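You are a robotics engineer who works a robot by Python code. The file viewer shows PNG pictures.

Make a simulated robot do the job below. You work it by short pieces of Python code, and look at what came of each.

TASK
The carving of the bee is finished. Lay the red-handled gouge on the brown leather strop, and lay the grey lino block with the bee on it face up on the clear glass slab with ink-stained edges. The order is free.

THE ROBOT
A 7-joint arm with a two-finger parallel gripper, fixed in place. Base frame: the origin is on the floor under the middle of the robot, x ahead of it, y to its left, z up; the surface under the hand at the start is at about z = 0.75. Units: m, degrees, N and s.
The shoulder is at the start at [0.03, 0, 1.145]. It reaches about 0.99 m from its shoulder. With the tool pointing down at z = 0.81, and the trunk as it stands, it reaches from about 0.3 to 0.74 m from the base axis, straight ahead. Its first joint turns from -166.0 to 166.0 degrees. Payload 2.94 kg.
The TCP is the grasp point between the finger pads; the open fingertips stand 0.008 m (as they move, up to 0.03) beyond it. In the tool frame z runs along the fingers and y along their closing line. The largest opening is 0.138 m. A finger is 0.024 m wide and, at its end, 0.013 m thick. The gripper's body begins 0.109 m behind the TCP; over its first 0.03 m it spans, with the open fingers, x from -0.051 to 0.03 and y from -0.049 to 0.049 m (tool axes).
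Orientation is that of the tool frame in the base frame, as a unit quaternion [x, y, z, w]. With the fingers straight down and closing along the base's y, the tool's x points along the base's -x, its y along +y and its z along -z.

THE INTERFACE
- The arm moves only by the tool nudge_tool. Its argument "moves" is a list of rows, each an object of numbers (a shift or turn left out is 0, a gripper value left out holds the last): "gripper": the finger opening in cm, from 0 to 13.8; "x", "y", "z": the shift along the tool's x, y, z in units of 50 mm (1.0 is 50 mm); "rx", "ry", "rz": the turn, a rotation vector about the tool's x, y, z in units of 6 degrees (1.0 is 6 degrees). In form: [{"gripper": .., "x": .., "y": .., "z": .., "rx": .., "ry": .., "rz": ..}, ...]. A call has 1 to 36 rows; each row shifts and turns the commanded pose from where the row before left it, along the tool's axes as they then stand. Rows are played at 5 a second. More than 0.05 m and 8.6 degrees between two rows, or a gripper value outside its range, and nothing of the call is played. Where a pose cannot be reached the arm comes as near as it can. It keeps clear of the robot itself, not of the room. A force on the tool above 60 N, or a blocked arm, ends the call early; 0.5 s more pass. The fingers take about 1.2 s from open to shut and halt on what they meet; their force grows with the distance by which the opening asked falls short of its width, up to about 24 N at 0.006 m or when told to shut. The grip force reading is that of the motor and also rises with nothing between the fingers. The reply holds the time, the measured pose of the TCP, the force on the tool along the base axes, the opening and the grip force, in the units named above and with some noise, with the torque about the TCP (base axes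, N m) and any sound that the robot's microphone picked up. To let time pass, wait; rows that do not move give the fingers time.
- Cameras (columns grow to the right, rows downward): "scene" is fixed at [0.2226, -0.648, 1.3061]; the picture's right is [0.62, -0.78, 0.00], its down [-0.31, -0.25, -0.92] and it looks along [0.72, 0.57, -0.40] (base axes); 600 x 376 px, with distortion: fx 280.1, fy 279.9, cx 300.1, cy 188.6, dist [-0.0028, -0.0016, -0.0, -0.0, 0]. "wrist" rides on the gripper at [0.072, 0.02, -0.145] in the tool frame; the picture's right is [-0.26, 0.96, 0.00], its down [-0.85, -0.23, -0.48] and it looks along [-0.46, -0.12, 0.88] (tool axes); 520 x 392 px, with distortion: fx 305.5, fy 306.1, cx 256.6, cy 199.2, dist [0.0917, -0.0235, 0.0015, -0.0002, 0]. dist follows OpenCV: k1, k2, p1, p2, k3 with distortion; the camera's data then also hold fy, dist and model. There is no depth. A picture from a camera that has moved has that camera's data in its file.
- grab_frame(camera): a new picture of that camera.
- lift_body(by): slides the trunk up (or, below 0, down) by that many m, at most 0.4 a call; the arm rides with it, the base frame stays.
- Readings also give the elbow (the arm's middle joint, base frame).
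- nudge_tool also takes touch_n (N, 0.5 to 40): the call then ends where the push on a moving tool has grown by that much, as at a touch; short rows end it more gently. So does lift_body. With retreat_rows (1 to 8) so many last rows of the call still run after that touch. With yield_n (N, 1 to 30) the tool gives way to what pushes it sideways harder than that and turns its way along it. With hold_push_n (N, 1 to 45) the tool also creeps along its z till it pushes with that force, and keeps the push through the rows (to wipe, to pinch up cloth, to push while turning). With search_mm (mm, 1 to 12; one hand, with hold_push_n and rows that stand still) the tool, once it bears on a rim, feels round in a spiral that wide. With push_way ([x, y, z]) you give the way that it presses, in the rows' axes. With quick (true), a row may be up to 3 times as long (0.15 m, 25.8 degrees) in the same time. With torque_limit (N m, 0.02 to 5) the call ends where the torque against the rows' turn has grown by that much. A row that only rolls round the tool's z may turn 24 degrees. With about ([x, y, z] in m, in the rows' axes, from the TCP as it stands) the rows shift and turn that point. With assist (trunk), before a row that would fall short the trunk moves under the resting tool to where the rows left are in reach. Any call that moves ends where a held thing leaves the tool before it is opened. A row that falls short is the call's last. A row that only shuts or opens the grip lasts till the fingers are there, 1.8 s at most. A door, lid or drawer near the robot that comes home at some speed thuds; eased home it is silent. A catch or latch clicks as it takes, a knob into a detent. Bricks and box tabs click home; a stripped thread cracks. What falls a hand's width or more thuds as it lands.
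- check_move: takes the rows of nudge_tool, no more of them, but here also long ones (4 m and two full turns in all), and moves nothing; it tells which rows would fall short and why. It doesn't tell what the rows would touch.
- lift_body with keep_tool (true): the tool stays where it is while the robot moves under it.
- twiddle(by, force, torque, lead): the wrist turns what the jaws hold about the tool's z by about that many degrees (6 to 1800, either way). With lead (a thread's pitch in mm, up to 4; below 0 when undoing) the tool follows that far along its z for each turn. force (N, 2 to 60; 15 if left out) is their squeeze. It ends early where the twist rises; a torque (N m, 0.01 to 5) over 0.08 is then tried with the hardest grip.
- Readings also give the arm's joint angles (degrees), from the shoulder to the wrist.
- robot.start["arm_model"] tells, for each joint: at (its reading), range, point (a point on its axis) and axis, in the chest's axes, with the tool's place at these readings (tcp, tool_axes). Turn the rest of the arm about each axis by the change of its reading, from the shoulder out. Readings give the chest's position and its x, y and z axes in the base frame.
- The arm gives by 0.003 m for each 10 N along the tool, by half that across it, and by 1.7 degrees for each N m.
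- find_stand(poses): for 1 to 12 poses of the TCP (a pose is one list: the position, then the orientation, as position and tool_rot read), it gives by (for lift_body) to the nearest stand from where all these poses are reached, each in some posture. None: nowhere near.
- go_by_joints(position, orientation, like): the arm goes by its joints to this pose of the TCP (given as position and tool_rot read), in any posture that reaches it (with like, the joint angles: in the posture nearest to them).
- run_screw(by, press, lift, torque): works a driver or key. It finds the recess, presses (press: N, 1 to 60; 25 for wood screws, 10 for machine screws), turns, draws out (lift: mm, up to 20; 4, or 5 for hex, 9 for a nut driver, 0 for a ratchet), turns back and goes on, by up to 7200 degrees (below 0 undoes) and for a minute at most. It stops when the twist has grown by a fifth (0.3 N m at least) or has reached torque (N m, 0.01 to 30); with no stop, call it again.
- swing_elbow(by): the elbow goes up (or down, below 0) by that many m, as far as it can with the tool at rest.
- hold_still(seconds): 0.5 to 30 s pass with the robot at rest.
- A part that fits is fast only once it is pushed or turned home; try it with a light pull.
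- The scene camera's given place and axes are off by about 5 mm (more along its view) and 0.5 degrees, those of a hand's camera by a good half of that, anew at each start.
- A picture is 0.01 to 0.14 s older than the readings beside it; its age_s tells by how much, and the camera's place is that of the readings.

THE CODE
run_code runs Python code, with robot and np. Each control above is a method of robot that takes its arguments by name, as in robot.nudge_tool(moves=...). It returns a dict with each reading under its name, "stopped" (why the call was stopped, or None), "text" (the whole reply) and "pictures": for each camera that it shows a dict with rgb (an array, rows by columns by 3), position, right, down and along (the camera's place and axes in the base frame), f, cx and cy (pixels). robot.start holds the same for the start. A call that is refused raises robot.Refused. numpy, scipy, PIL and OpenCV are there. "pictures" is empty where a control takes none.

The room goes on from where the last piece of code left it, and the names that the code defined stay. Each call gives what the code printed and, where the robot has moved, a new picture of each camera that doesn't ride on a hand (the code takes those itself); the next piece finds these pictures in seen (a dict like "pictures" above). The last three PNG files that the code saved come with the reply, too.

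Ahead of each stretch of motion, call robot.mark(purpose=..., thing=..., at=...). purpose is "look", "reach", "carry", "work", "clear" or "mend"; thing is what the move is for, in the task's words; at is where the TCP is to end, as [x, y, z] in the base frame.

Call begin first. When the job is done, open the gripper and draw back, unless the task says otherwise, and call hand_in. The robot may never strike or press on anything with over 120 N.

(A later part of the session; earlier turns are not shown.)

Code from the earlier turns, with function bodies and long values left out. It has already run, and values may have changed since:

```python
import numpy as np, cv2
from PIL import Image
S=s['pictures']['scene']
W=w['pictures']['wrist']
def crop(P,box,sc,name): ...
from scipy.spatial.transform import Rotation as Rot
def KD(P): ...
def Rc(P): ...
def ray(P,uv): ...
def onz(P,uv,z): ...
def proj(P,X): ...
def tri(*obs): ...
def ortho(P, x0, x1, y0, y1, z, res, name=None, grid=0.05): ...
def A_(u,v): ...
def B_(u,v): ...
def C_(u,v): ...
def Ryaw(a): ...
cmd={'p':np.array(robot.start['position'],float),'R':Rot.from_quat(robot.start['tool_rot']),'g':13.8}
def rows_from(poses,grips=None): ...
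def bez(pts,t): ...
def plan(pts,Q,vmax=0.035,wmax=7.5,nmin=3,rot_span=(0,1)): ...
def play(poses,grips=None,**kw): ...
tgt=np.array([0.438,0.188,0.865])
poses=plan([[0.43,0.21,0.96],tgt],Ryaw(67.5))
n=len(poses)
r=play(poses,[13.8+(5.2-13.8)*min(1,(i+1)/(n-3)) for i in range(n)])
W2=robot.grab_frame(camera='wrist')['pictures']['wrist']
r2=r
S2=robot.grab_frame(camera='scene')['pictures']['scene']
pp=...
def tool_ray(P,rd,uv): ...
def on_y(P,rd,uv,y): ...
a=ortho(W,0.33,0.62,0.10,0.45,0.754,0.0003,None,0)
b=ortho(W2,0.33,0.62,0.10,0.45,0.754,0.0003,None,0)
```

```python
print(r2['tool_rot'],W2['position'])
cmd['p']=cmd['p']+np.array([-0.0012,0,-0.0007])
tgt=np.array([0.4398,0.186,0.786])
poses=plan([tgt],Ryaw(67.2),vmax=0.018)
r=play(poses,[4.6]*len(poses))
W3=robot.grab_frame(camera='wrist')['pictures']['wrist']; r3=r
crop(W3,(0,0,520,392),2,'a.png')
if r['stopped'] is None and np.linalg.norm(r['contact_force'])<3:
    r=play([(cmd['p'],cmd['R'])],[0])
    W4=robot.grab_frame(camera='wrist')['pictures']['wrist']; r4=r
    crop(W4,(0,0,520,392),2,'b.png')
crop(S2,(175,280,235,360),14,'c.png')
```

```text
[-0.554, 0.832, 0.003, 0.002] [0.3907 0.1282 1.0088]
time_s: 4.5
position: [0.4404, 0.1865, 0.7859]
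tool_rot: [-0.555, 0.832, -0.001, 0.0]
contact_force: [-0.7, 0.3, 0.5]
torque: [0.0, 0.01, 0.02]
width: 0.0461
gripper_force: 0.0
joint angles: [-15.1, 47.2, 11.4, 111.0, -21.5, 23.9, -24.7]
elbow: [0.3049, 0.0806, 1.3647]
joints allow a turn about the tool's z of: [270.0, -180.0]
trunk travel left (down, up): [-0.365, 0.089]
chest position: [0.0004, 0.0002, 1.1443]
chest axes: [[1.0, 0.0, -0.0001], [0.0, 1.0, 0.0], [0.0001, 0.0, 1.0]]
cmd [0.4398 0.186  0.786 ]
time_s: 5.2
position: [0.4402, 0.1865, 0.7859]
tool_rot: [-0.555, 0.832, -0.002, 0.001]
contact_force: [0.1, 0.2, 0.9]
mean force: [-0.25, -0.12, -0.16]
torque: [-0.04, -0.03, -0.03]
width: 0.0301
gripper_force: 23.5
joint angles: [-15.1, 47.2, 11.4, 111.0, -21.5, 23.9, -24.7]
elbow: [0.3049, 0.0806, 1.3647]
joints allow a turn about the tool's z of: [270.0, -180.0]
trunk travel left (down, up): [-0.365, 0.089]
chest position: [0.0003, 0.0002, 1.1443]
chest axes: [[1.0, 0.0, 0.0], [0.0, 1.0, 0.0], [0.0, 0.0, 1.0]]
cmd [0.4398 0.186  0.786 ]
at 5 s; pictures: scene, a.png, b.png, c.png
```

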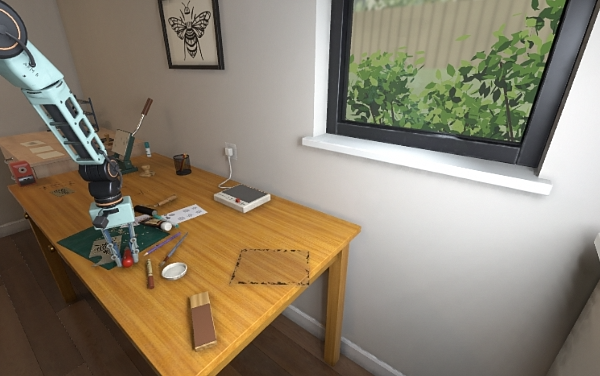

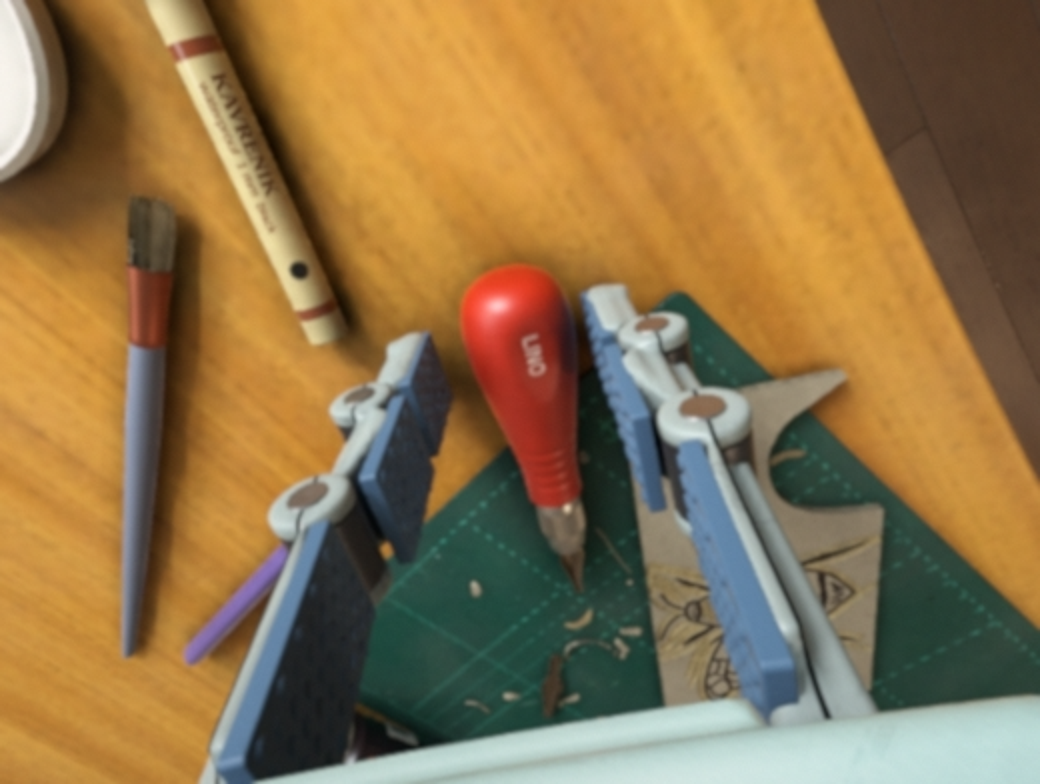

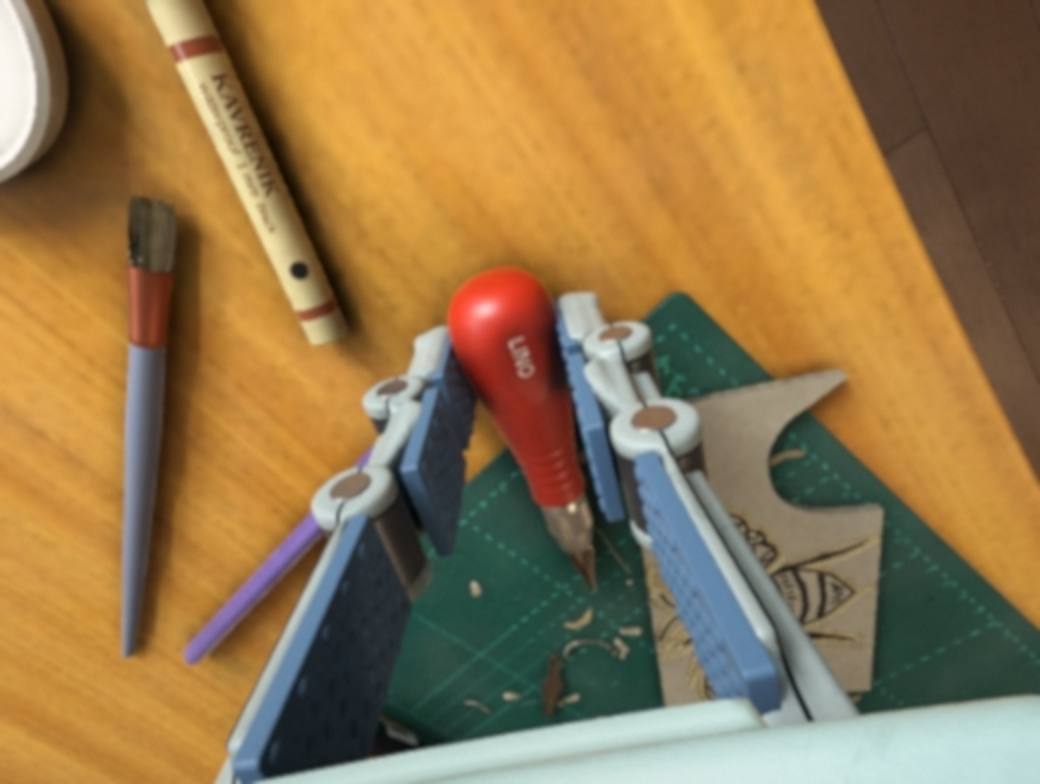

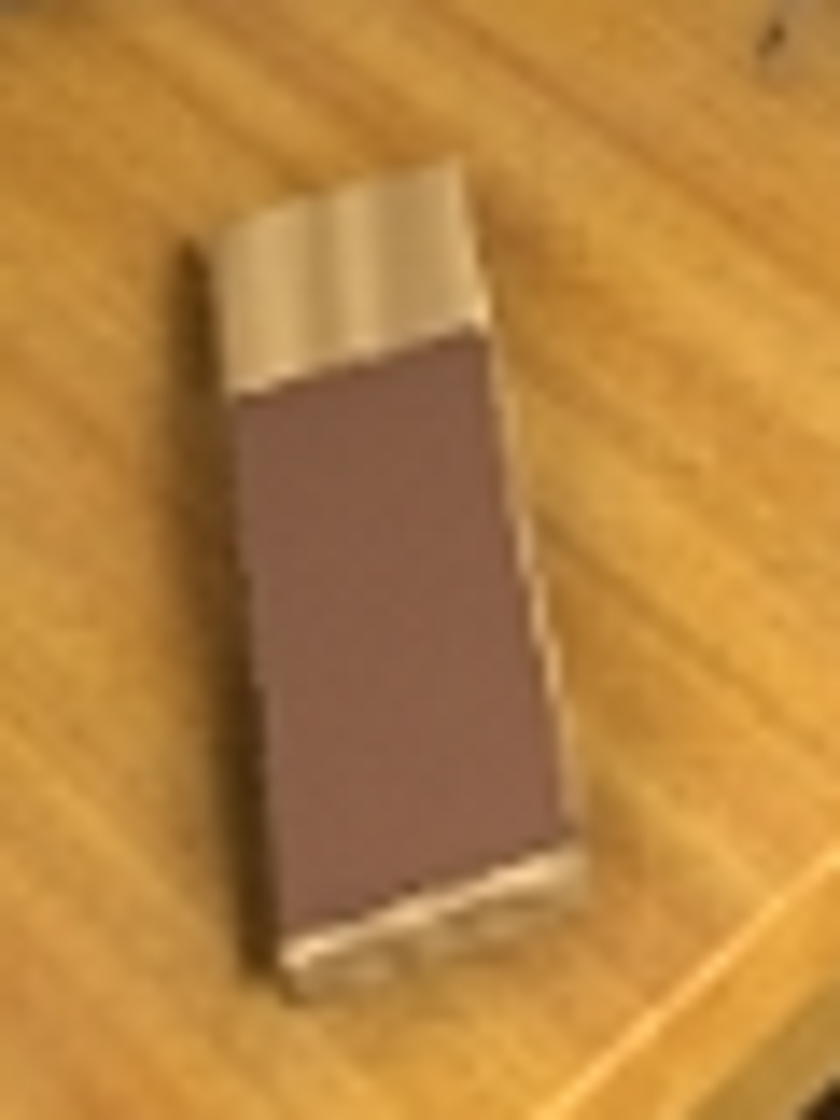

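```python
from scipy.optimize import least_squares
known=[((362,604),[0.3646,0.2575,0.7559]),((548,558),[0.4271,0.2277,0.756]),((575,385),[0.494,0.3627,0.756]),((378,428),[0.418,0.398,0.756]),((343,543),[0.3771,0.3132,0.756]),((480,630),[0.3916,0.2038,0.7522]),((910,379),[0.6035,0.242,0.7525]),((724,532),[0.4822,0.1868,0.7545]),((1036,364),[0.6478,0.2001,0.7534]),((1176,227),[0.7835,0.2751,0.751])]
def adj(P,x):
    Q=dict(P); M=Rc(P)@Rot.from_rotvec(x[3:]).as_matrix().T
    Q['position']=np.array(P['position'])+x[:3]; Q['right'],Q['down'],Q['along']=M; return Q
kn=[(A_(*a),X) for a,X in known]
def fitS(kn):
    f=lambda x: np.r_[(proj(adj(S,x),[X for _,X in kn])-np.array([u for u,_ in kn])).ravel()/0.4,x[:3]/0.006,x[3:]/np.radians(0.5)]
    o=least_squares(f,np.zeros(6),x_scale=0.01); print(o.x.round(4),np.abs(o.fun).max()); return o.x
xs=fitS(kn); Sc=adj(S,xs)
D_=lambda u,v:(175+(u+.5)/14-.5,280+(v+.5)/14-.5)
L=np.array([onz(Sc,D_(*p),0.764) for p in [(230,402),(484,325),(570,838),(283,938)]]); print(L.round(4))
c=L.mean(0); ax=(L[0]+L[1]-L[2]-L[3])/2; print(c,np.linalg.norm(ax),np.degrees(np.arctan2(ax[1],ax[0])))
ax/=np.linalg.norm(ax)
Rr=Rot.from_quat(r4['tool_rot'])
for uv,z in [((594,590),0.759),((562,500),0.768),((500,318),0.767)]:
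    print(Rr.inv().apply(onz(W4,C_(*uv),z)-np.array(r4['position'])).round(4))
tgt=c-ax*0.033; tgt[2]=0.84
robot.mark(purpose='carry',thing='red-handled gouge',at=[float(tgt[0]),float(tgt[1]),0.80])
p0=cmd['p']
poses=plan([[p0[0],p0[1],0.90],[p0[0],p0[1]-0.05,0.88],[tgt[0],tgt[1]+0.03,0.90],tgt],Ryaw(61),vmax=0.042,rot_span=(0.12,0.95))
r=play(poses+[poses[-1]]*0)
W5=robot.grab_frame(camera='wrist')['pictures']['wrist']; r5=r
crop(W5,(0,0,520,392),2,'a.png')
ortho(W5,0.36,0.56,-0.29,-0.06,0.764,0.00025,'b.png')
```

```text
[-0.0015  0.0043 -0.0036 -0.0042  0.009  -0.0087] 1.6117544094735337
[[ 0.4537 -0.1276  0.764 ]
 [ 0.491  -0.1478  0.764 ]
 [ 0.4376 -0.2438  0.764 ]
 [ 0.401  -0.2238  0.764 ]]
[ 0.44584128 -0.18576709  0.764     ] 0.10977707644329317 61.12063673700347
[-0.1048  0.0032  0.0268]
[-0.0535  0.002   0.0179]
[ 0.0133 -0.0006  0.0189]
time_s: 6.9
position: [0.4389, 0.0484, 0.8787]
tool_rot: [-0.539, 0.843, 0.002, 0.005]
contact_force: [0.7, -0.6, -0.3]
torque: [0.05, -0.03, 0.01]
width: 0.0004
gripper_force: 19.2
joint angles: [8.5, 30.8, 17.5, 121.0, -16.8, 30.2, -43.9]
elbow: [0.2407, -0.0205, 1.4371]
joints allow a turn about the tool's z of: [290.0, -170.0]
trunk travel left (down, up): [-0.365, 0.089]
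chest position: [0.0003, 0.0, 1.1443]
chest axes: [[1.0, 0.0001, 0.0], [-0.0001, 1.0, 0.0003], [0.0, -0.0003, 1.0]]
stopped in row 7: the held thing left the tool; the commanded pose is now the measured one
cmd [0.4389 0.0484 0.8787]
at 7 s; pictures: scene, a.png, b.png
```

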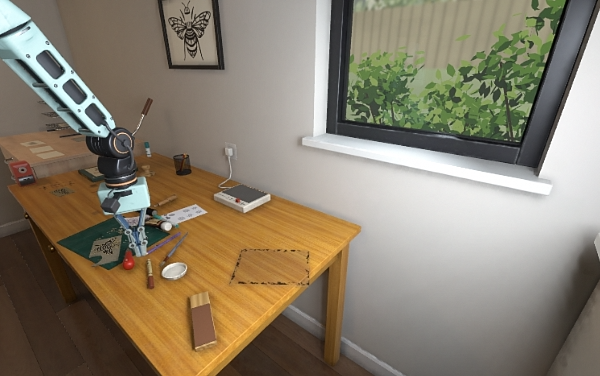

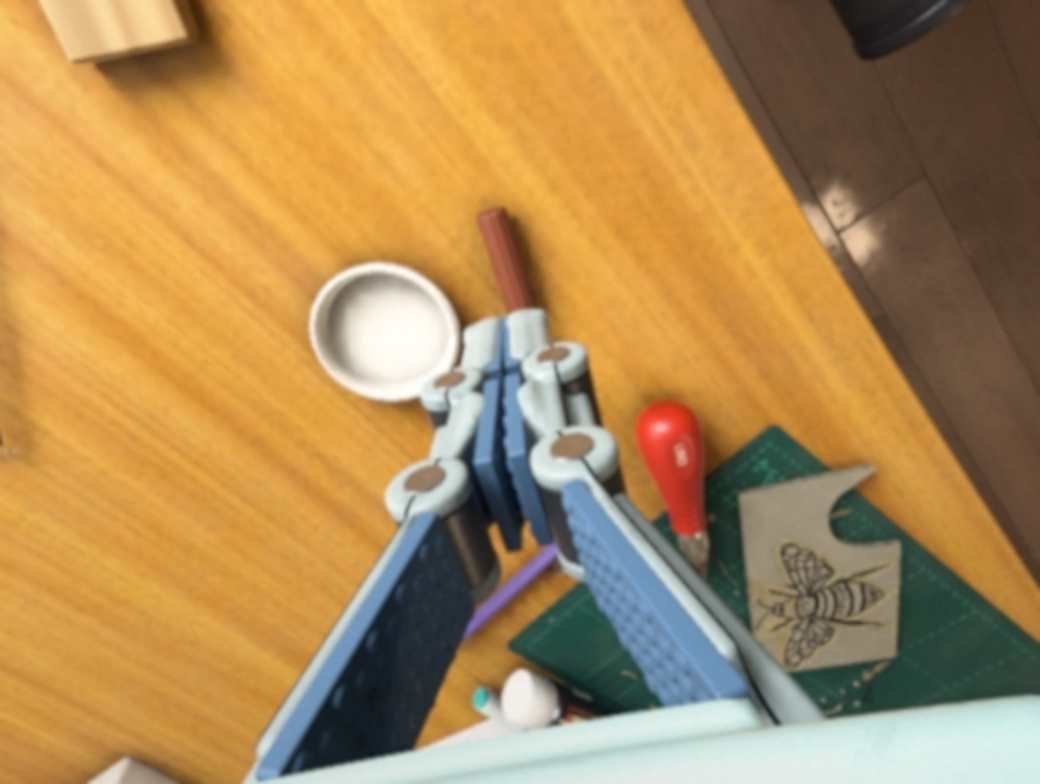

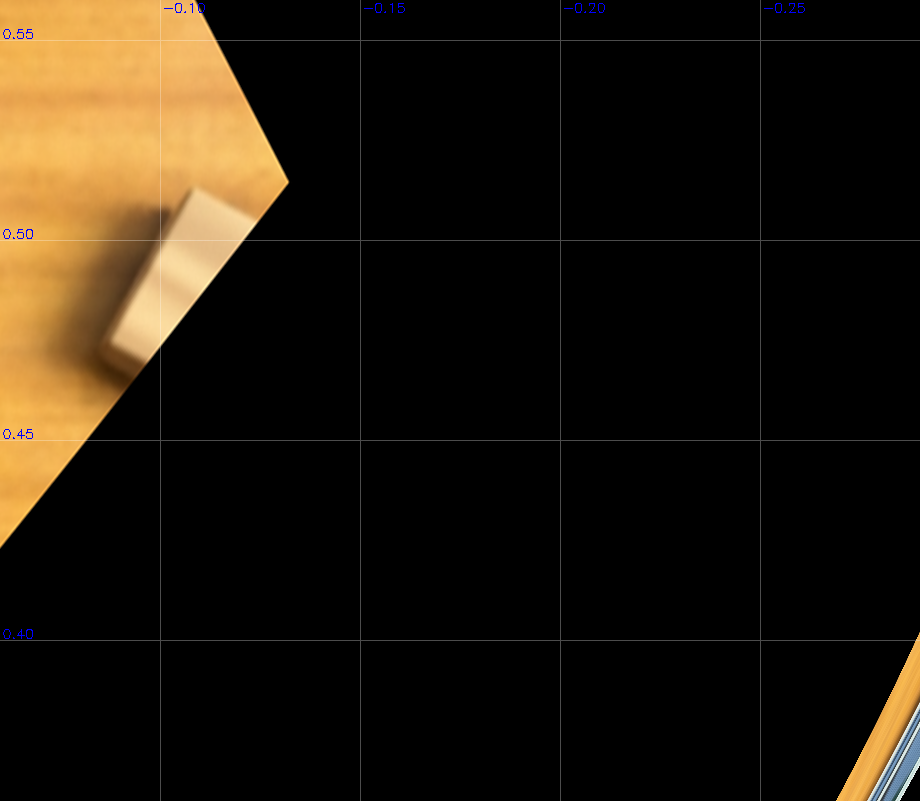

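```python
S5=robot.grab_frame(camera='scene')['pictures']['scene']
ims=[Image.fromarray(np.asarray(P['rgb'])).crop((180,120,340,240)).resize((800,600),Image.BICUBIC) for P in (W2,W3,W4,W5)]
M=Image.new('RGB',(1600,1200))
for i,im in enumerate(ims): M.paste(im,((i%2)*800,(i//2)*600))
M.save('a.png')
ortho(W5,0.33,0.55,0.10,0.42,0.766,0.0003,'b.png')
def overlay(P,Pc,rd,box,sc):
    im=np.array(Image.fromarray(np.asarray(P['rgb'])).crop(box).resize(((box[2]-box[0])*sc,(box[3]-box[1])*sc),Image.BICUBIC))
    R=Rot.from_quat(rd['tool_rot'])
    for z,col in ((0,(255,255,0)),(0.02,(0,255,0)),(0.03,(255,0,255))):
        for sy in (-1,1):
            uv=proj(Pc,R.apply([0.012,sy*rd['width']/2,z])+np.array(rd['position']))[0]
            cv2.circle(im,(int((uv[0]-box[0]+.5)*sc),int((uv[1]-box[1]+.5)*sc)),3,col,-1)
    return im
Image.fromarray(np.hstack([overlay(S2,Sc,r2,(85,205,145,265),12),overlay(S5,Sc,r5,(110,215,170,275),12)])).save('c.png')
```

```text
at 7 s; pictures: a.png, b.png, c.png
```

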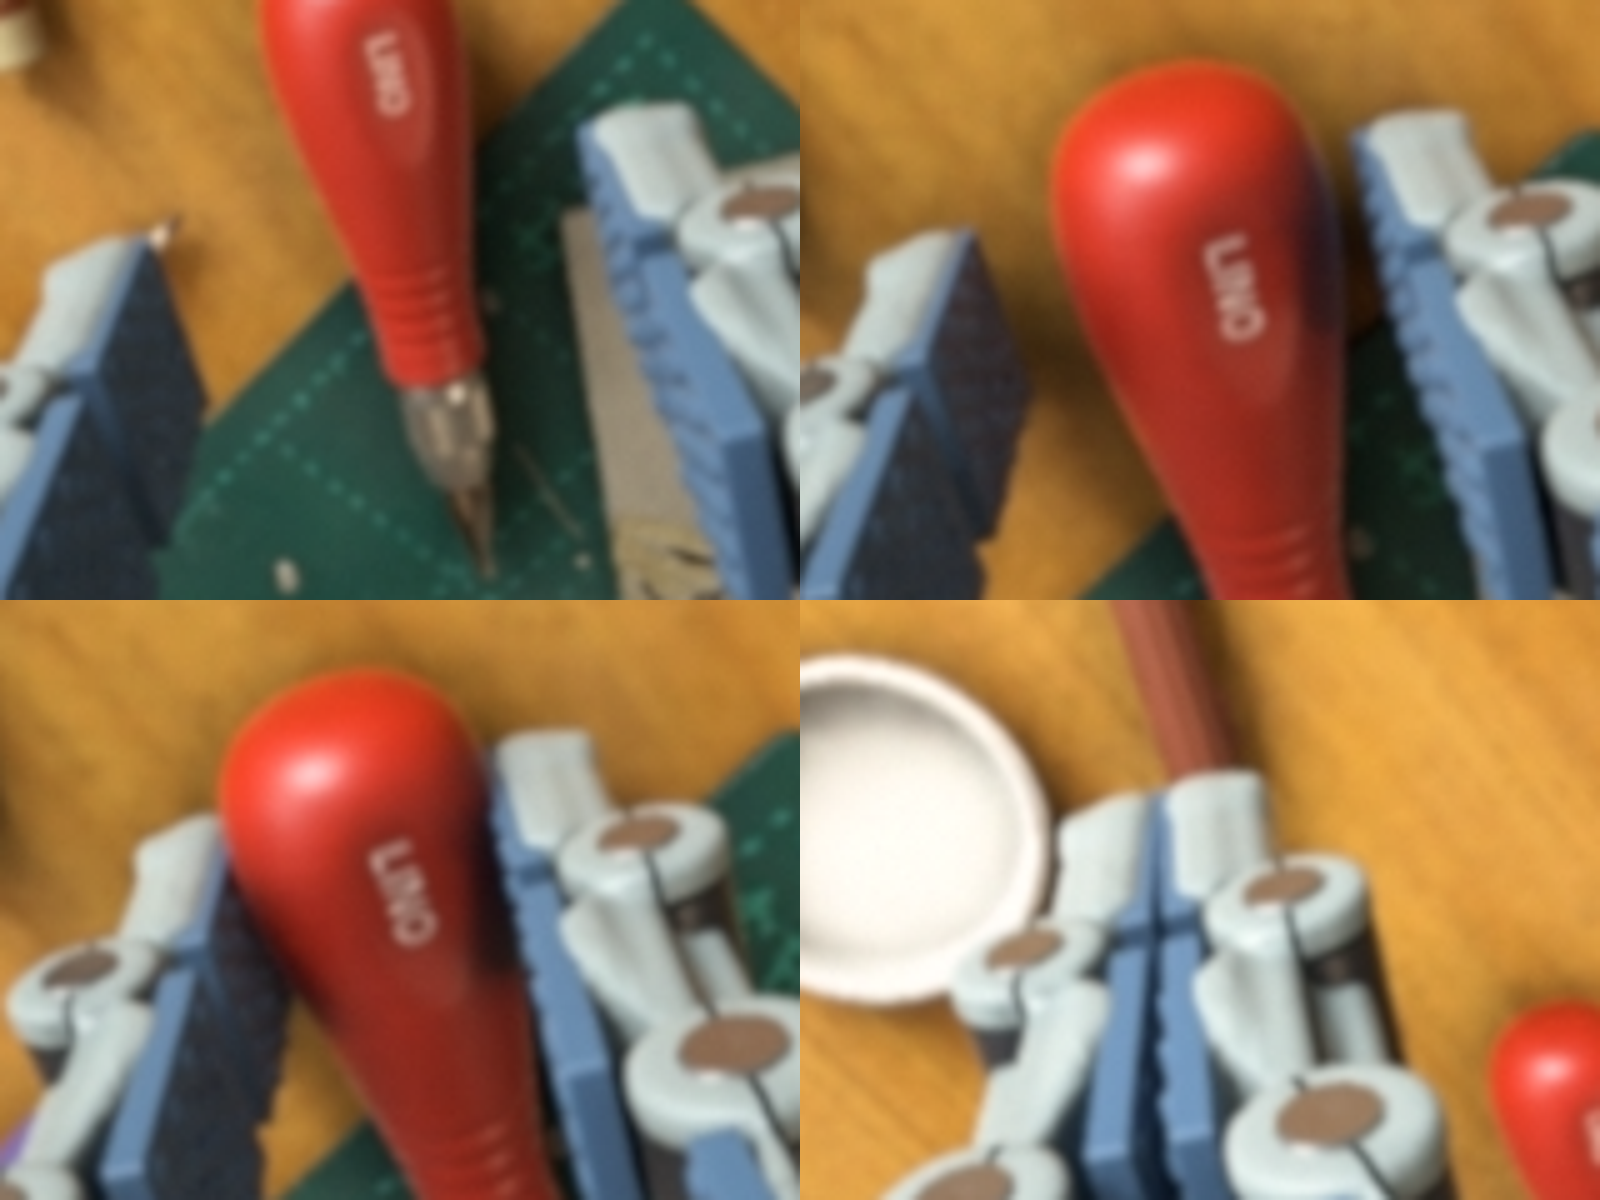

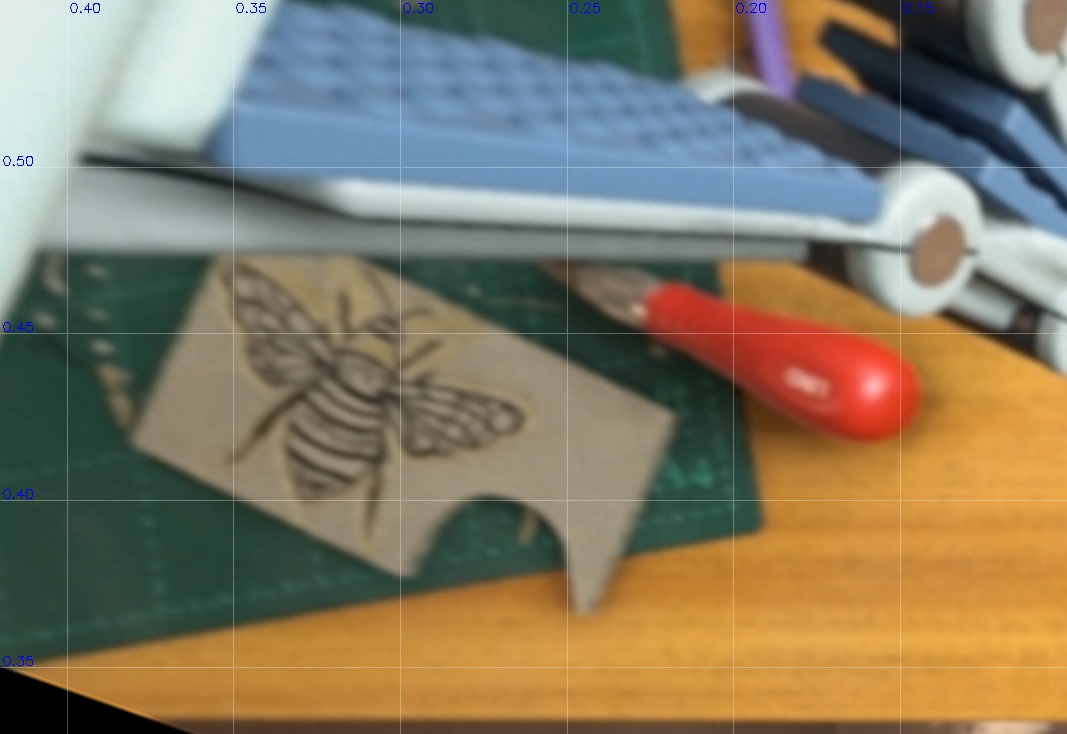

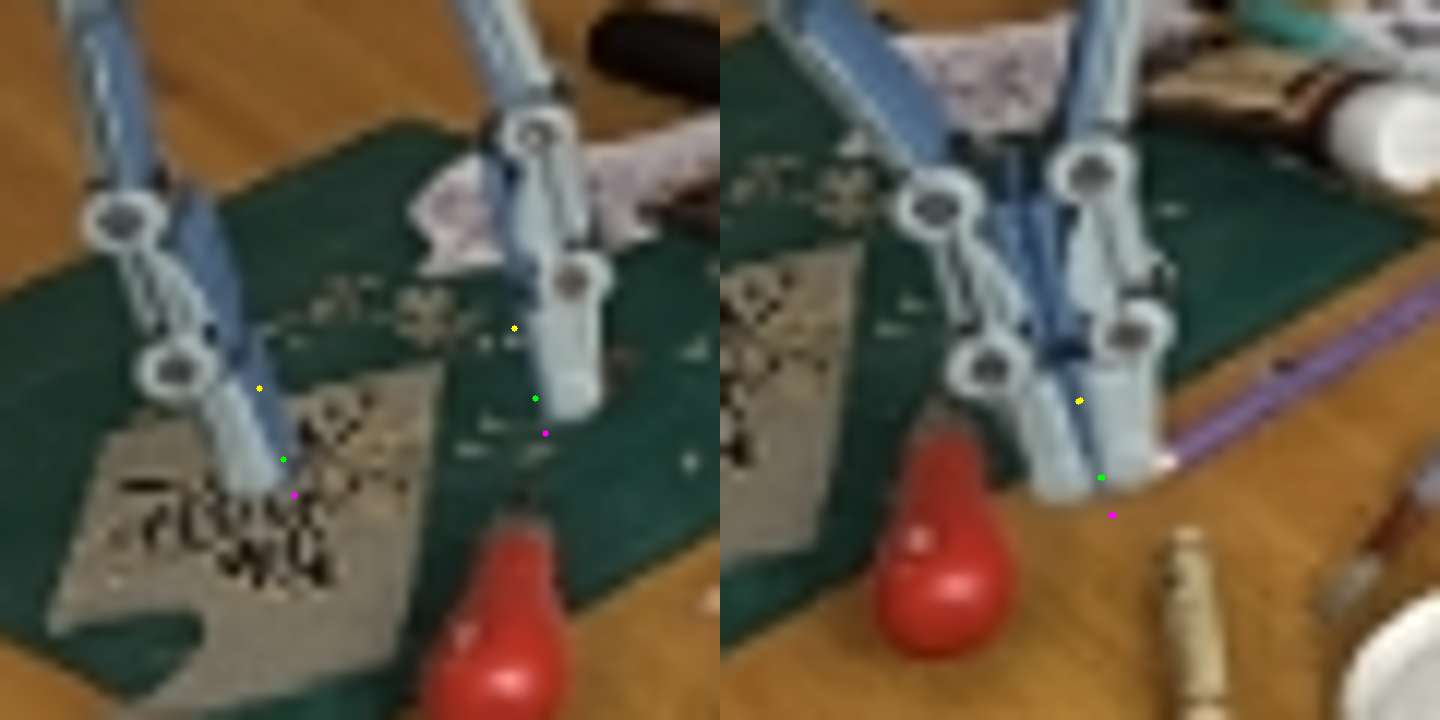

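```python
tgt=np.array([0.4485,0.199,0.825])
robot.mark(purpose='mend',thing='red-handled gouge',at=[0.4485,0.199,0.783])
poses=plan([[0.446,0.19,0.885],tgt],Ryaw(70.5),vmax=0.035)
r=play(poses,[3.6]*len(poses))
W6=robot.grab_frame(camera='wrist')['pictures']['wrist']; r6=r
crop(W6,(0,0,520,392),2,'a.png')
def draw_fingers(im,x1,y1,res,p,yaw,w,col=(0,255,255)):
    R=Ryaw(yaw)
    for s in (-1,1):
        pts=np.array([R.apply([a,s*(w/2+b),0])+p for a,b in ((-.012,0),(.012,0),(.012,.013),(-.012,.013))])
        cv2.polylines(im,[np.stack([(y1-pts[:,1])/res,(x1-pts[:,0])/res],1).round().astype(np.int32)],True,col,1)
    pts=np.array([R.apply([a,0,0])+p for a in (-.09,.09)])
    cv2.polylines(im,[np.stack([(y1-pts[:,1])/res,(x1-pts[:,0])/res],1).round().astype(np.int32)],False,col,1)
    return im
im=ortho(W6,0.38,0.52,0.11,0.31,0.765,0.0002)
Image.fromarray(draw_fingers(im,0.52,0.31,0.0002,tgt,70.5,0.036)).save('b.png')
```

```text
time_s: 8.8
position: [0.4478, 0.1993, 0.8266]
tool_rot: [-0.577, 0.817, 0.0, -0.001]
contact_force: [0.0, 0.6, 1.2]
torque: [0.01, -0.02, -0.01]
width: 0.0358
gripper_force: 0.1
joint angles: [-13.4, 43.0, 15.1, 109.6, -20.6, 30.1, -27.9]
elbow: [0.2886, 0.0683, 1.3859]
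joints allow a turn about the tool's z of: [270.0, -180.0]
trunk travel left (down, up): [-0.365, 0.089]
chest position: [0.0003, 0.0002, 1.1443]
chest axes: [[1.0, 0.0, 0.0], [0.0, 1.0, 0.0], [0.0, 0.0, 1.0]]
cmd [0.4485 0.199  0.825 ]
at 9 s; pictures: scene, a.png, b.png
```

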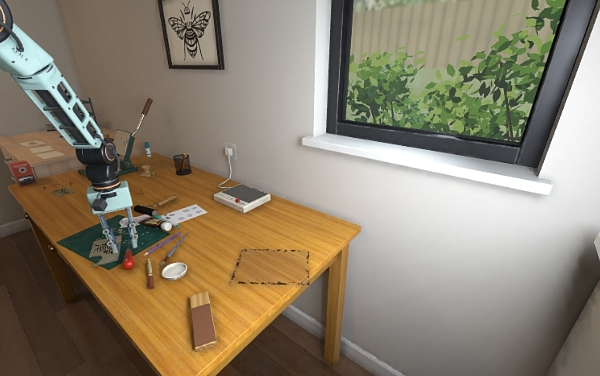

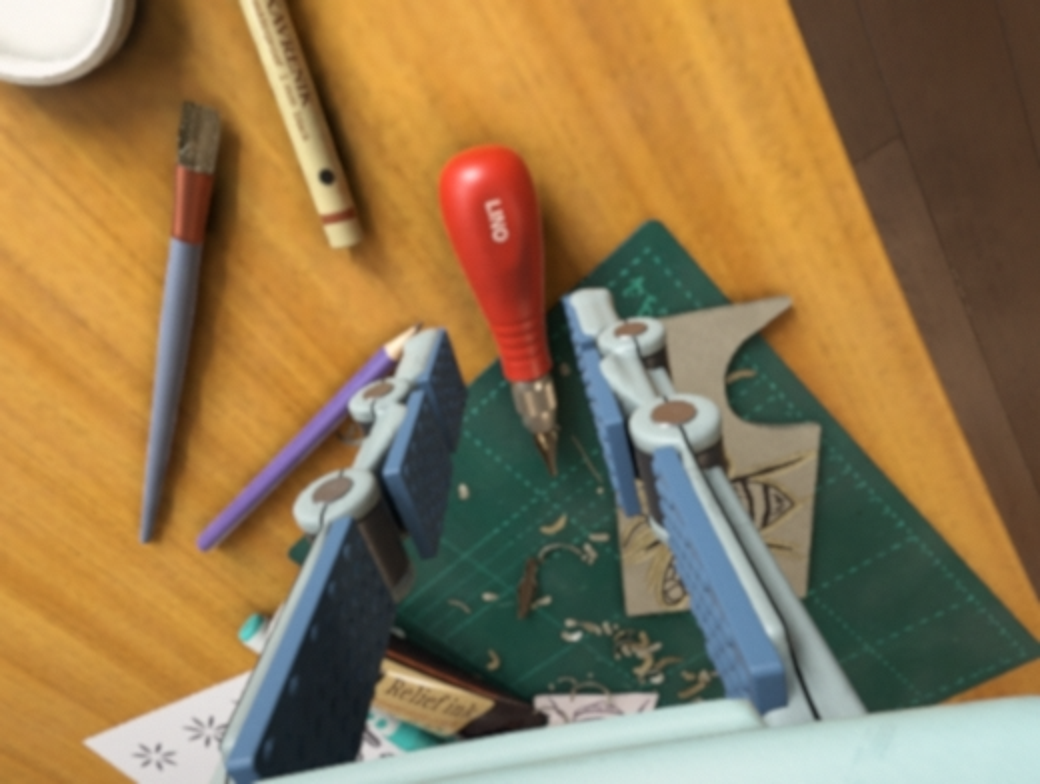

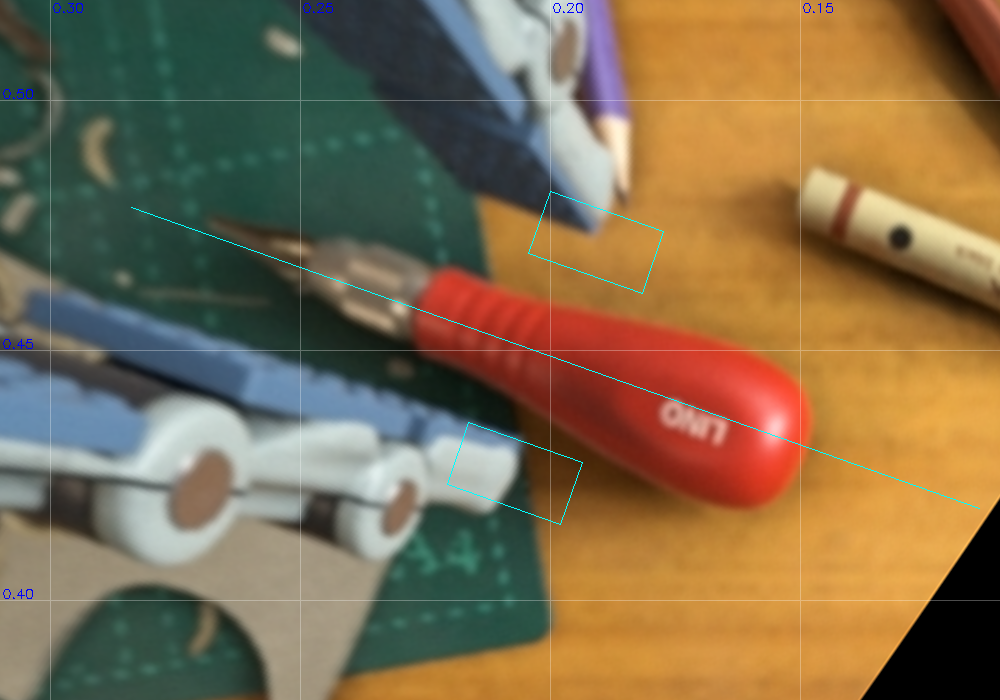

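```python
tgt=np.array([0.4488,0.2,0.782])
poses=plan([tgt],Ryaw(70),vmax=0.013)
r=play(poses)
if r['stopped'] is None and np.linalg.norm(r['contact_force'])<5:
    r=play([(cmd['p'],cmd['R'])],[0])
    W7=robot.grab_frame(camera='wrist')['pictures']['wrist']; r7=r
    crop(W7,(130,70,400,330),4,'a.png')
```

```text
time_s: 10.2
position: [0.4475, 0.2011, 0.783]
tool_rot: [-0.573, 0.82, 0.001, -0.002]
contact_force: [-0.7, -0.5, 0.0]
torque: [0.03, -0.02, 0.01]
width: 0.0358
gripper_force: 0.0
joint angles: [-15.4, 48.7, 12.6, 108.1, -22.1, 25.8, -26.0]
elbow: [0.31, 0.0864, 1.3547]
joints allow a turn about the tool's z of: [270.0, -180.0]
trunk travel left (down, up): [-0.365, 0.089]
chest position: [0.0003, 0.0003, 1.1443]
chest axes: [[1.0, 0.0, 0.0], [0.0, 1.0, -0.0001], [0.0, 0.0001, 1.0]]
cmd [0.4488 0.2    0.782 ]
time_s: 10.8
position: [0.4478, 0.2006, 0.7829]
tool_rot: [-0.573, 0.82, 0.001, -0.002]
contact_force: [-0.6, -0.5, -0.6]
mean force: [0.03, -0.3, 0.44]
torque: [0.01, 0.02, 0.0]
width: 0.0255
gripper_force: 23.8
joint angles: [-15.3, 48.7, 12.6, 108.1, -22.1, 25.8, -26.1]
elbow: [0.31, 0.0864, 1.3547]
joints allow a turn about the tool's z of: [270.0, -180.0]
trunk travel left (down, up): [-0.365, 0.089]
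chest position: [0.0003, 0.0002, 1.1442]
chest axes: [[1.0, 0.0, 0.0], [0.0, 1.0, 0.0], [0.0, 0.0, 1.0]]
cmd [0.4488 0.2    0.782 ]
at 11 s; pictures: scene, a.png
```

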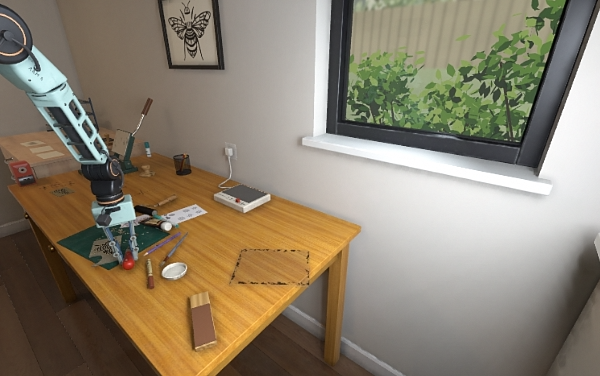

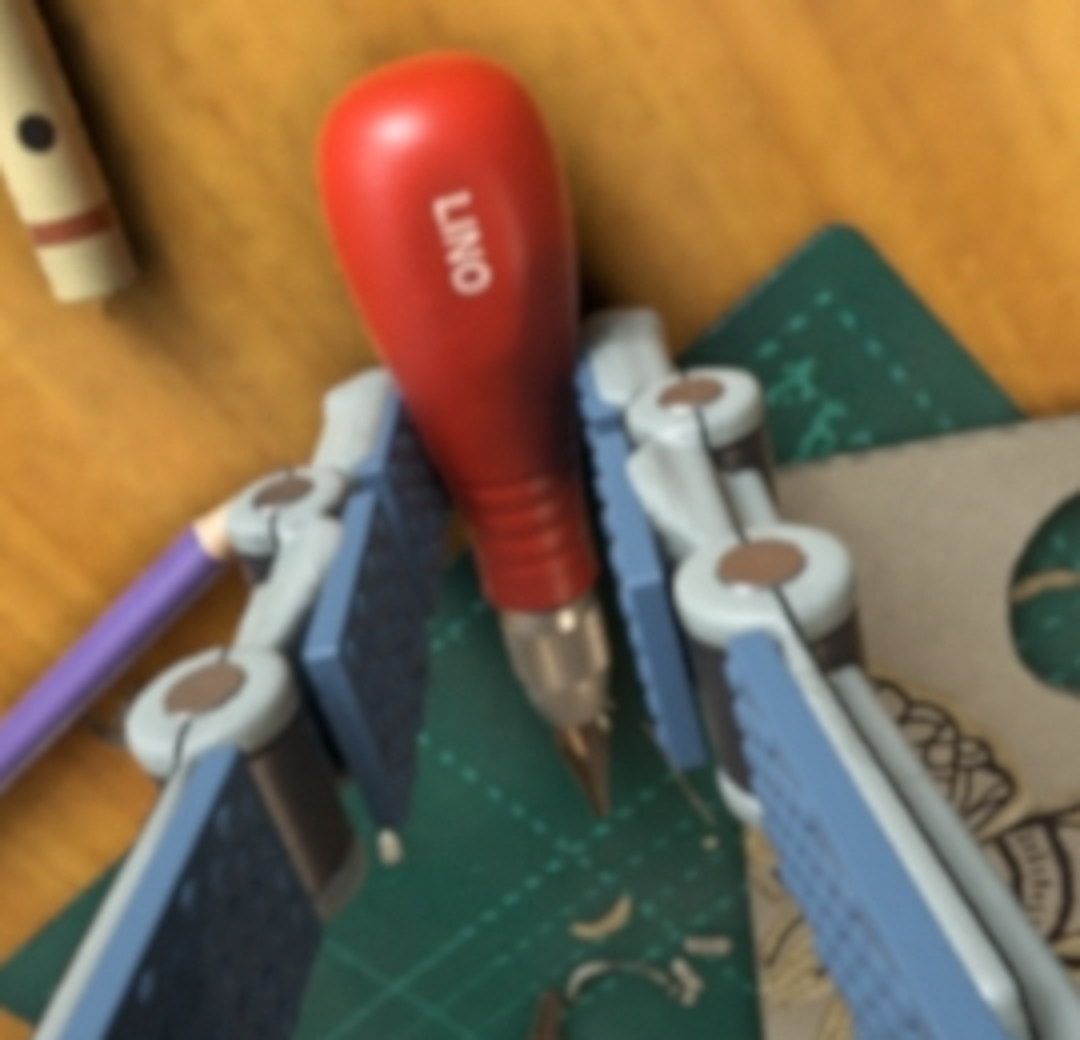

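```python
robot.mark(purpose='carry',thing='red-handled gouge',at=[0.445,-0.187,0.797])
poses=plan([cmd['p']+[0,0,0.035]],cmd['R'],vmax=0.011)
r=play(poses)
W8=robot.grab_frame(camera='wrist')['pictures']['wrist']; r8=r
crop(W8,(130,70,400,330),4,'a.png')
S8=robot.grab_frame(camera='scene')['pictures']['scene']
crop(S8,(90,210,170,280),12,'b.png')
```

```text
time_s: 12.0
position: [0.448, 0.2017, 0.8187]
tool_rot: [-0.572, 0.82, 0.001, -0.002]
contact_force: [1.1, 0.3, -0.6]
torque: [0.02, 0.0, 0.02]
width: 0.0255
gripper_force: 23.9
joint angles: [-13.8, 44.0, 14.6, 109.1, -20.7, 29.7, -27.3]
elbow: [0.2942, 0.0738, 1.3787]
joints allow a turn about the tool's z of: [270.0, -180.0]
trunk travel left (down, up): [-0.365, 0.089]
chest position: [0.0003, 0.0002, 1.1442]
chest axes: [[1.0, 0.0, 0.0], [0.0, 1.0, 0.0], [0.0, 0.0, 1.0]]
cmd [0.4488 0.2    0.817 ]
at 12 s; pictures: scene, a.png, b.png
```

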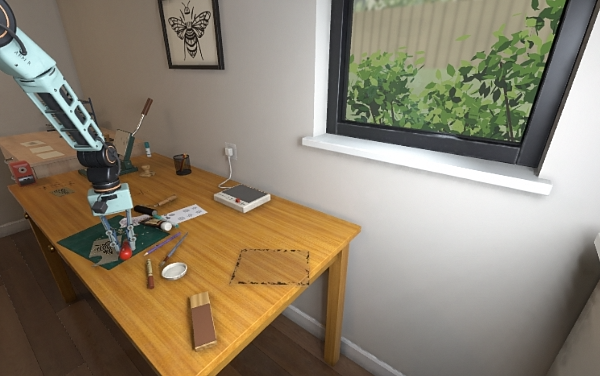

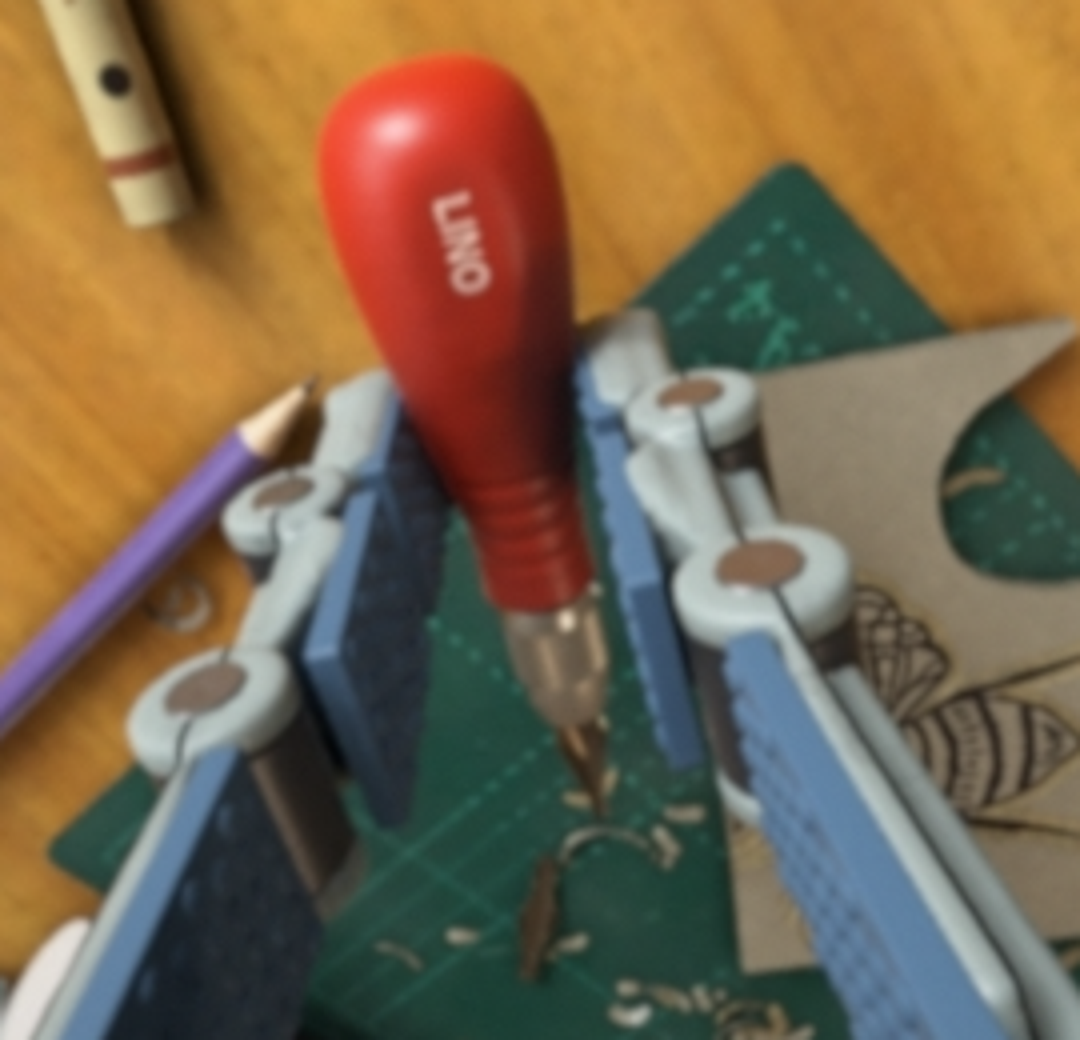

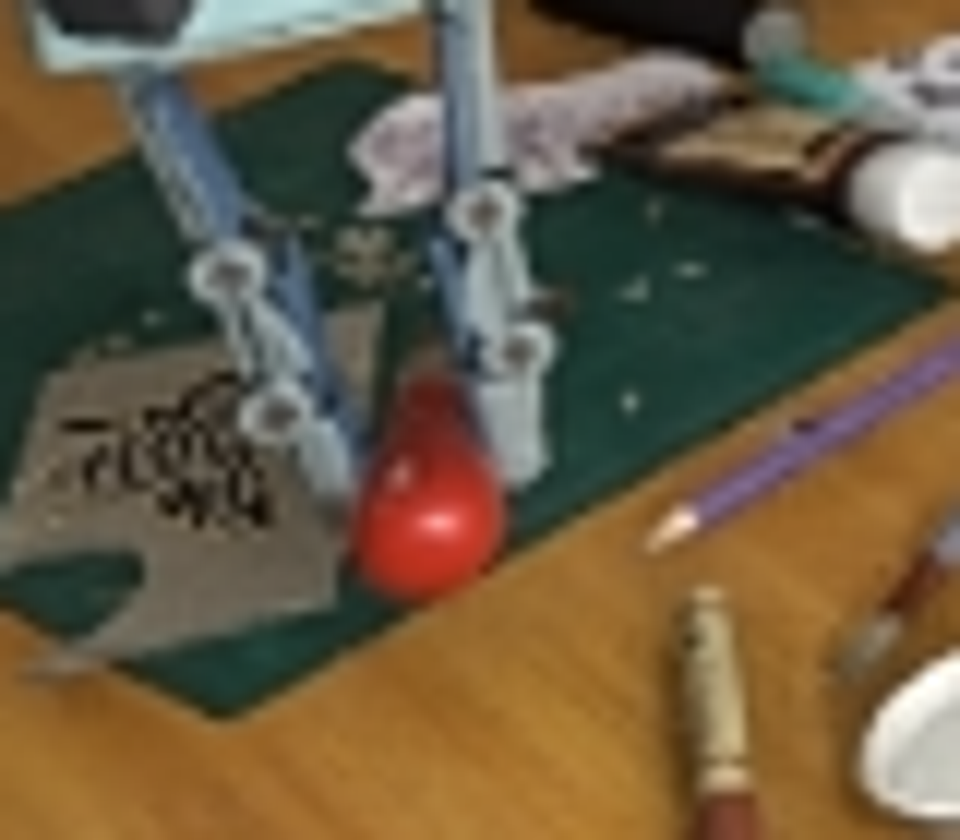

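```python
tgt=np.array([0.4455,-0.1865,0.826])
poses=plan([[0.445,0.17,0.86],[0.44,-0.16,0.865],tgt],Ryaw(61),vmax=0.034)
r=play(poses)
W9=robot.grab_frame(camera='wrist')['pictures']['wrist']; r9=r
S9=robot.grab_frame(camera='scene')['pictures']['scene']
crop(W9,(0,0,520,392),2,'a.png')
im=ortho(W9,0.36,0.56,-0.29,-0.06,0.764,0.00025)
Image.fromarray(draw_fingers(im,0.56,-0.06,0.00025,np.array(r['position']),61,0.0255)).save('b.png')
crop(S9,(160,260,250,360),9,'c.png')
```

```text
time_s: 15.6
position: [0.4436, -0.187, 0.8288]
tool_rot: [-0.509, 0.861, -0.002, 0.0]
contact_force: [0.5, 0.1, -0.9]
torque: [0.0, 0.03, 0.01]
width: 0.0255
gripper_force: 24.2
joint angles: [36.4, 41.8, 14.9, 111.9, -21.2, 28.7, -67.7]
elbow: [0.2482, -0.1485, 1.3929]
joints allow a turn about the tool's z of: [310.0, -140.0]
trunk travel left (down, up): [-0.365, 0.089]
chest position: [0.0004, 0.0001, 1.1443]
chest axes: [[1.0, 0.0, -0.0001], [0.0, 1.0, 0.0001], [0.0001, -0.0001, 1.0]]
cmd [ 0.4455 -0.1865  0.826 ]
at 16 s; pictures: scene, a.png, b.png, c.png
```

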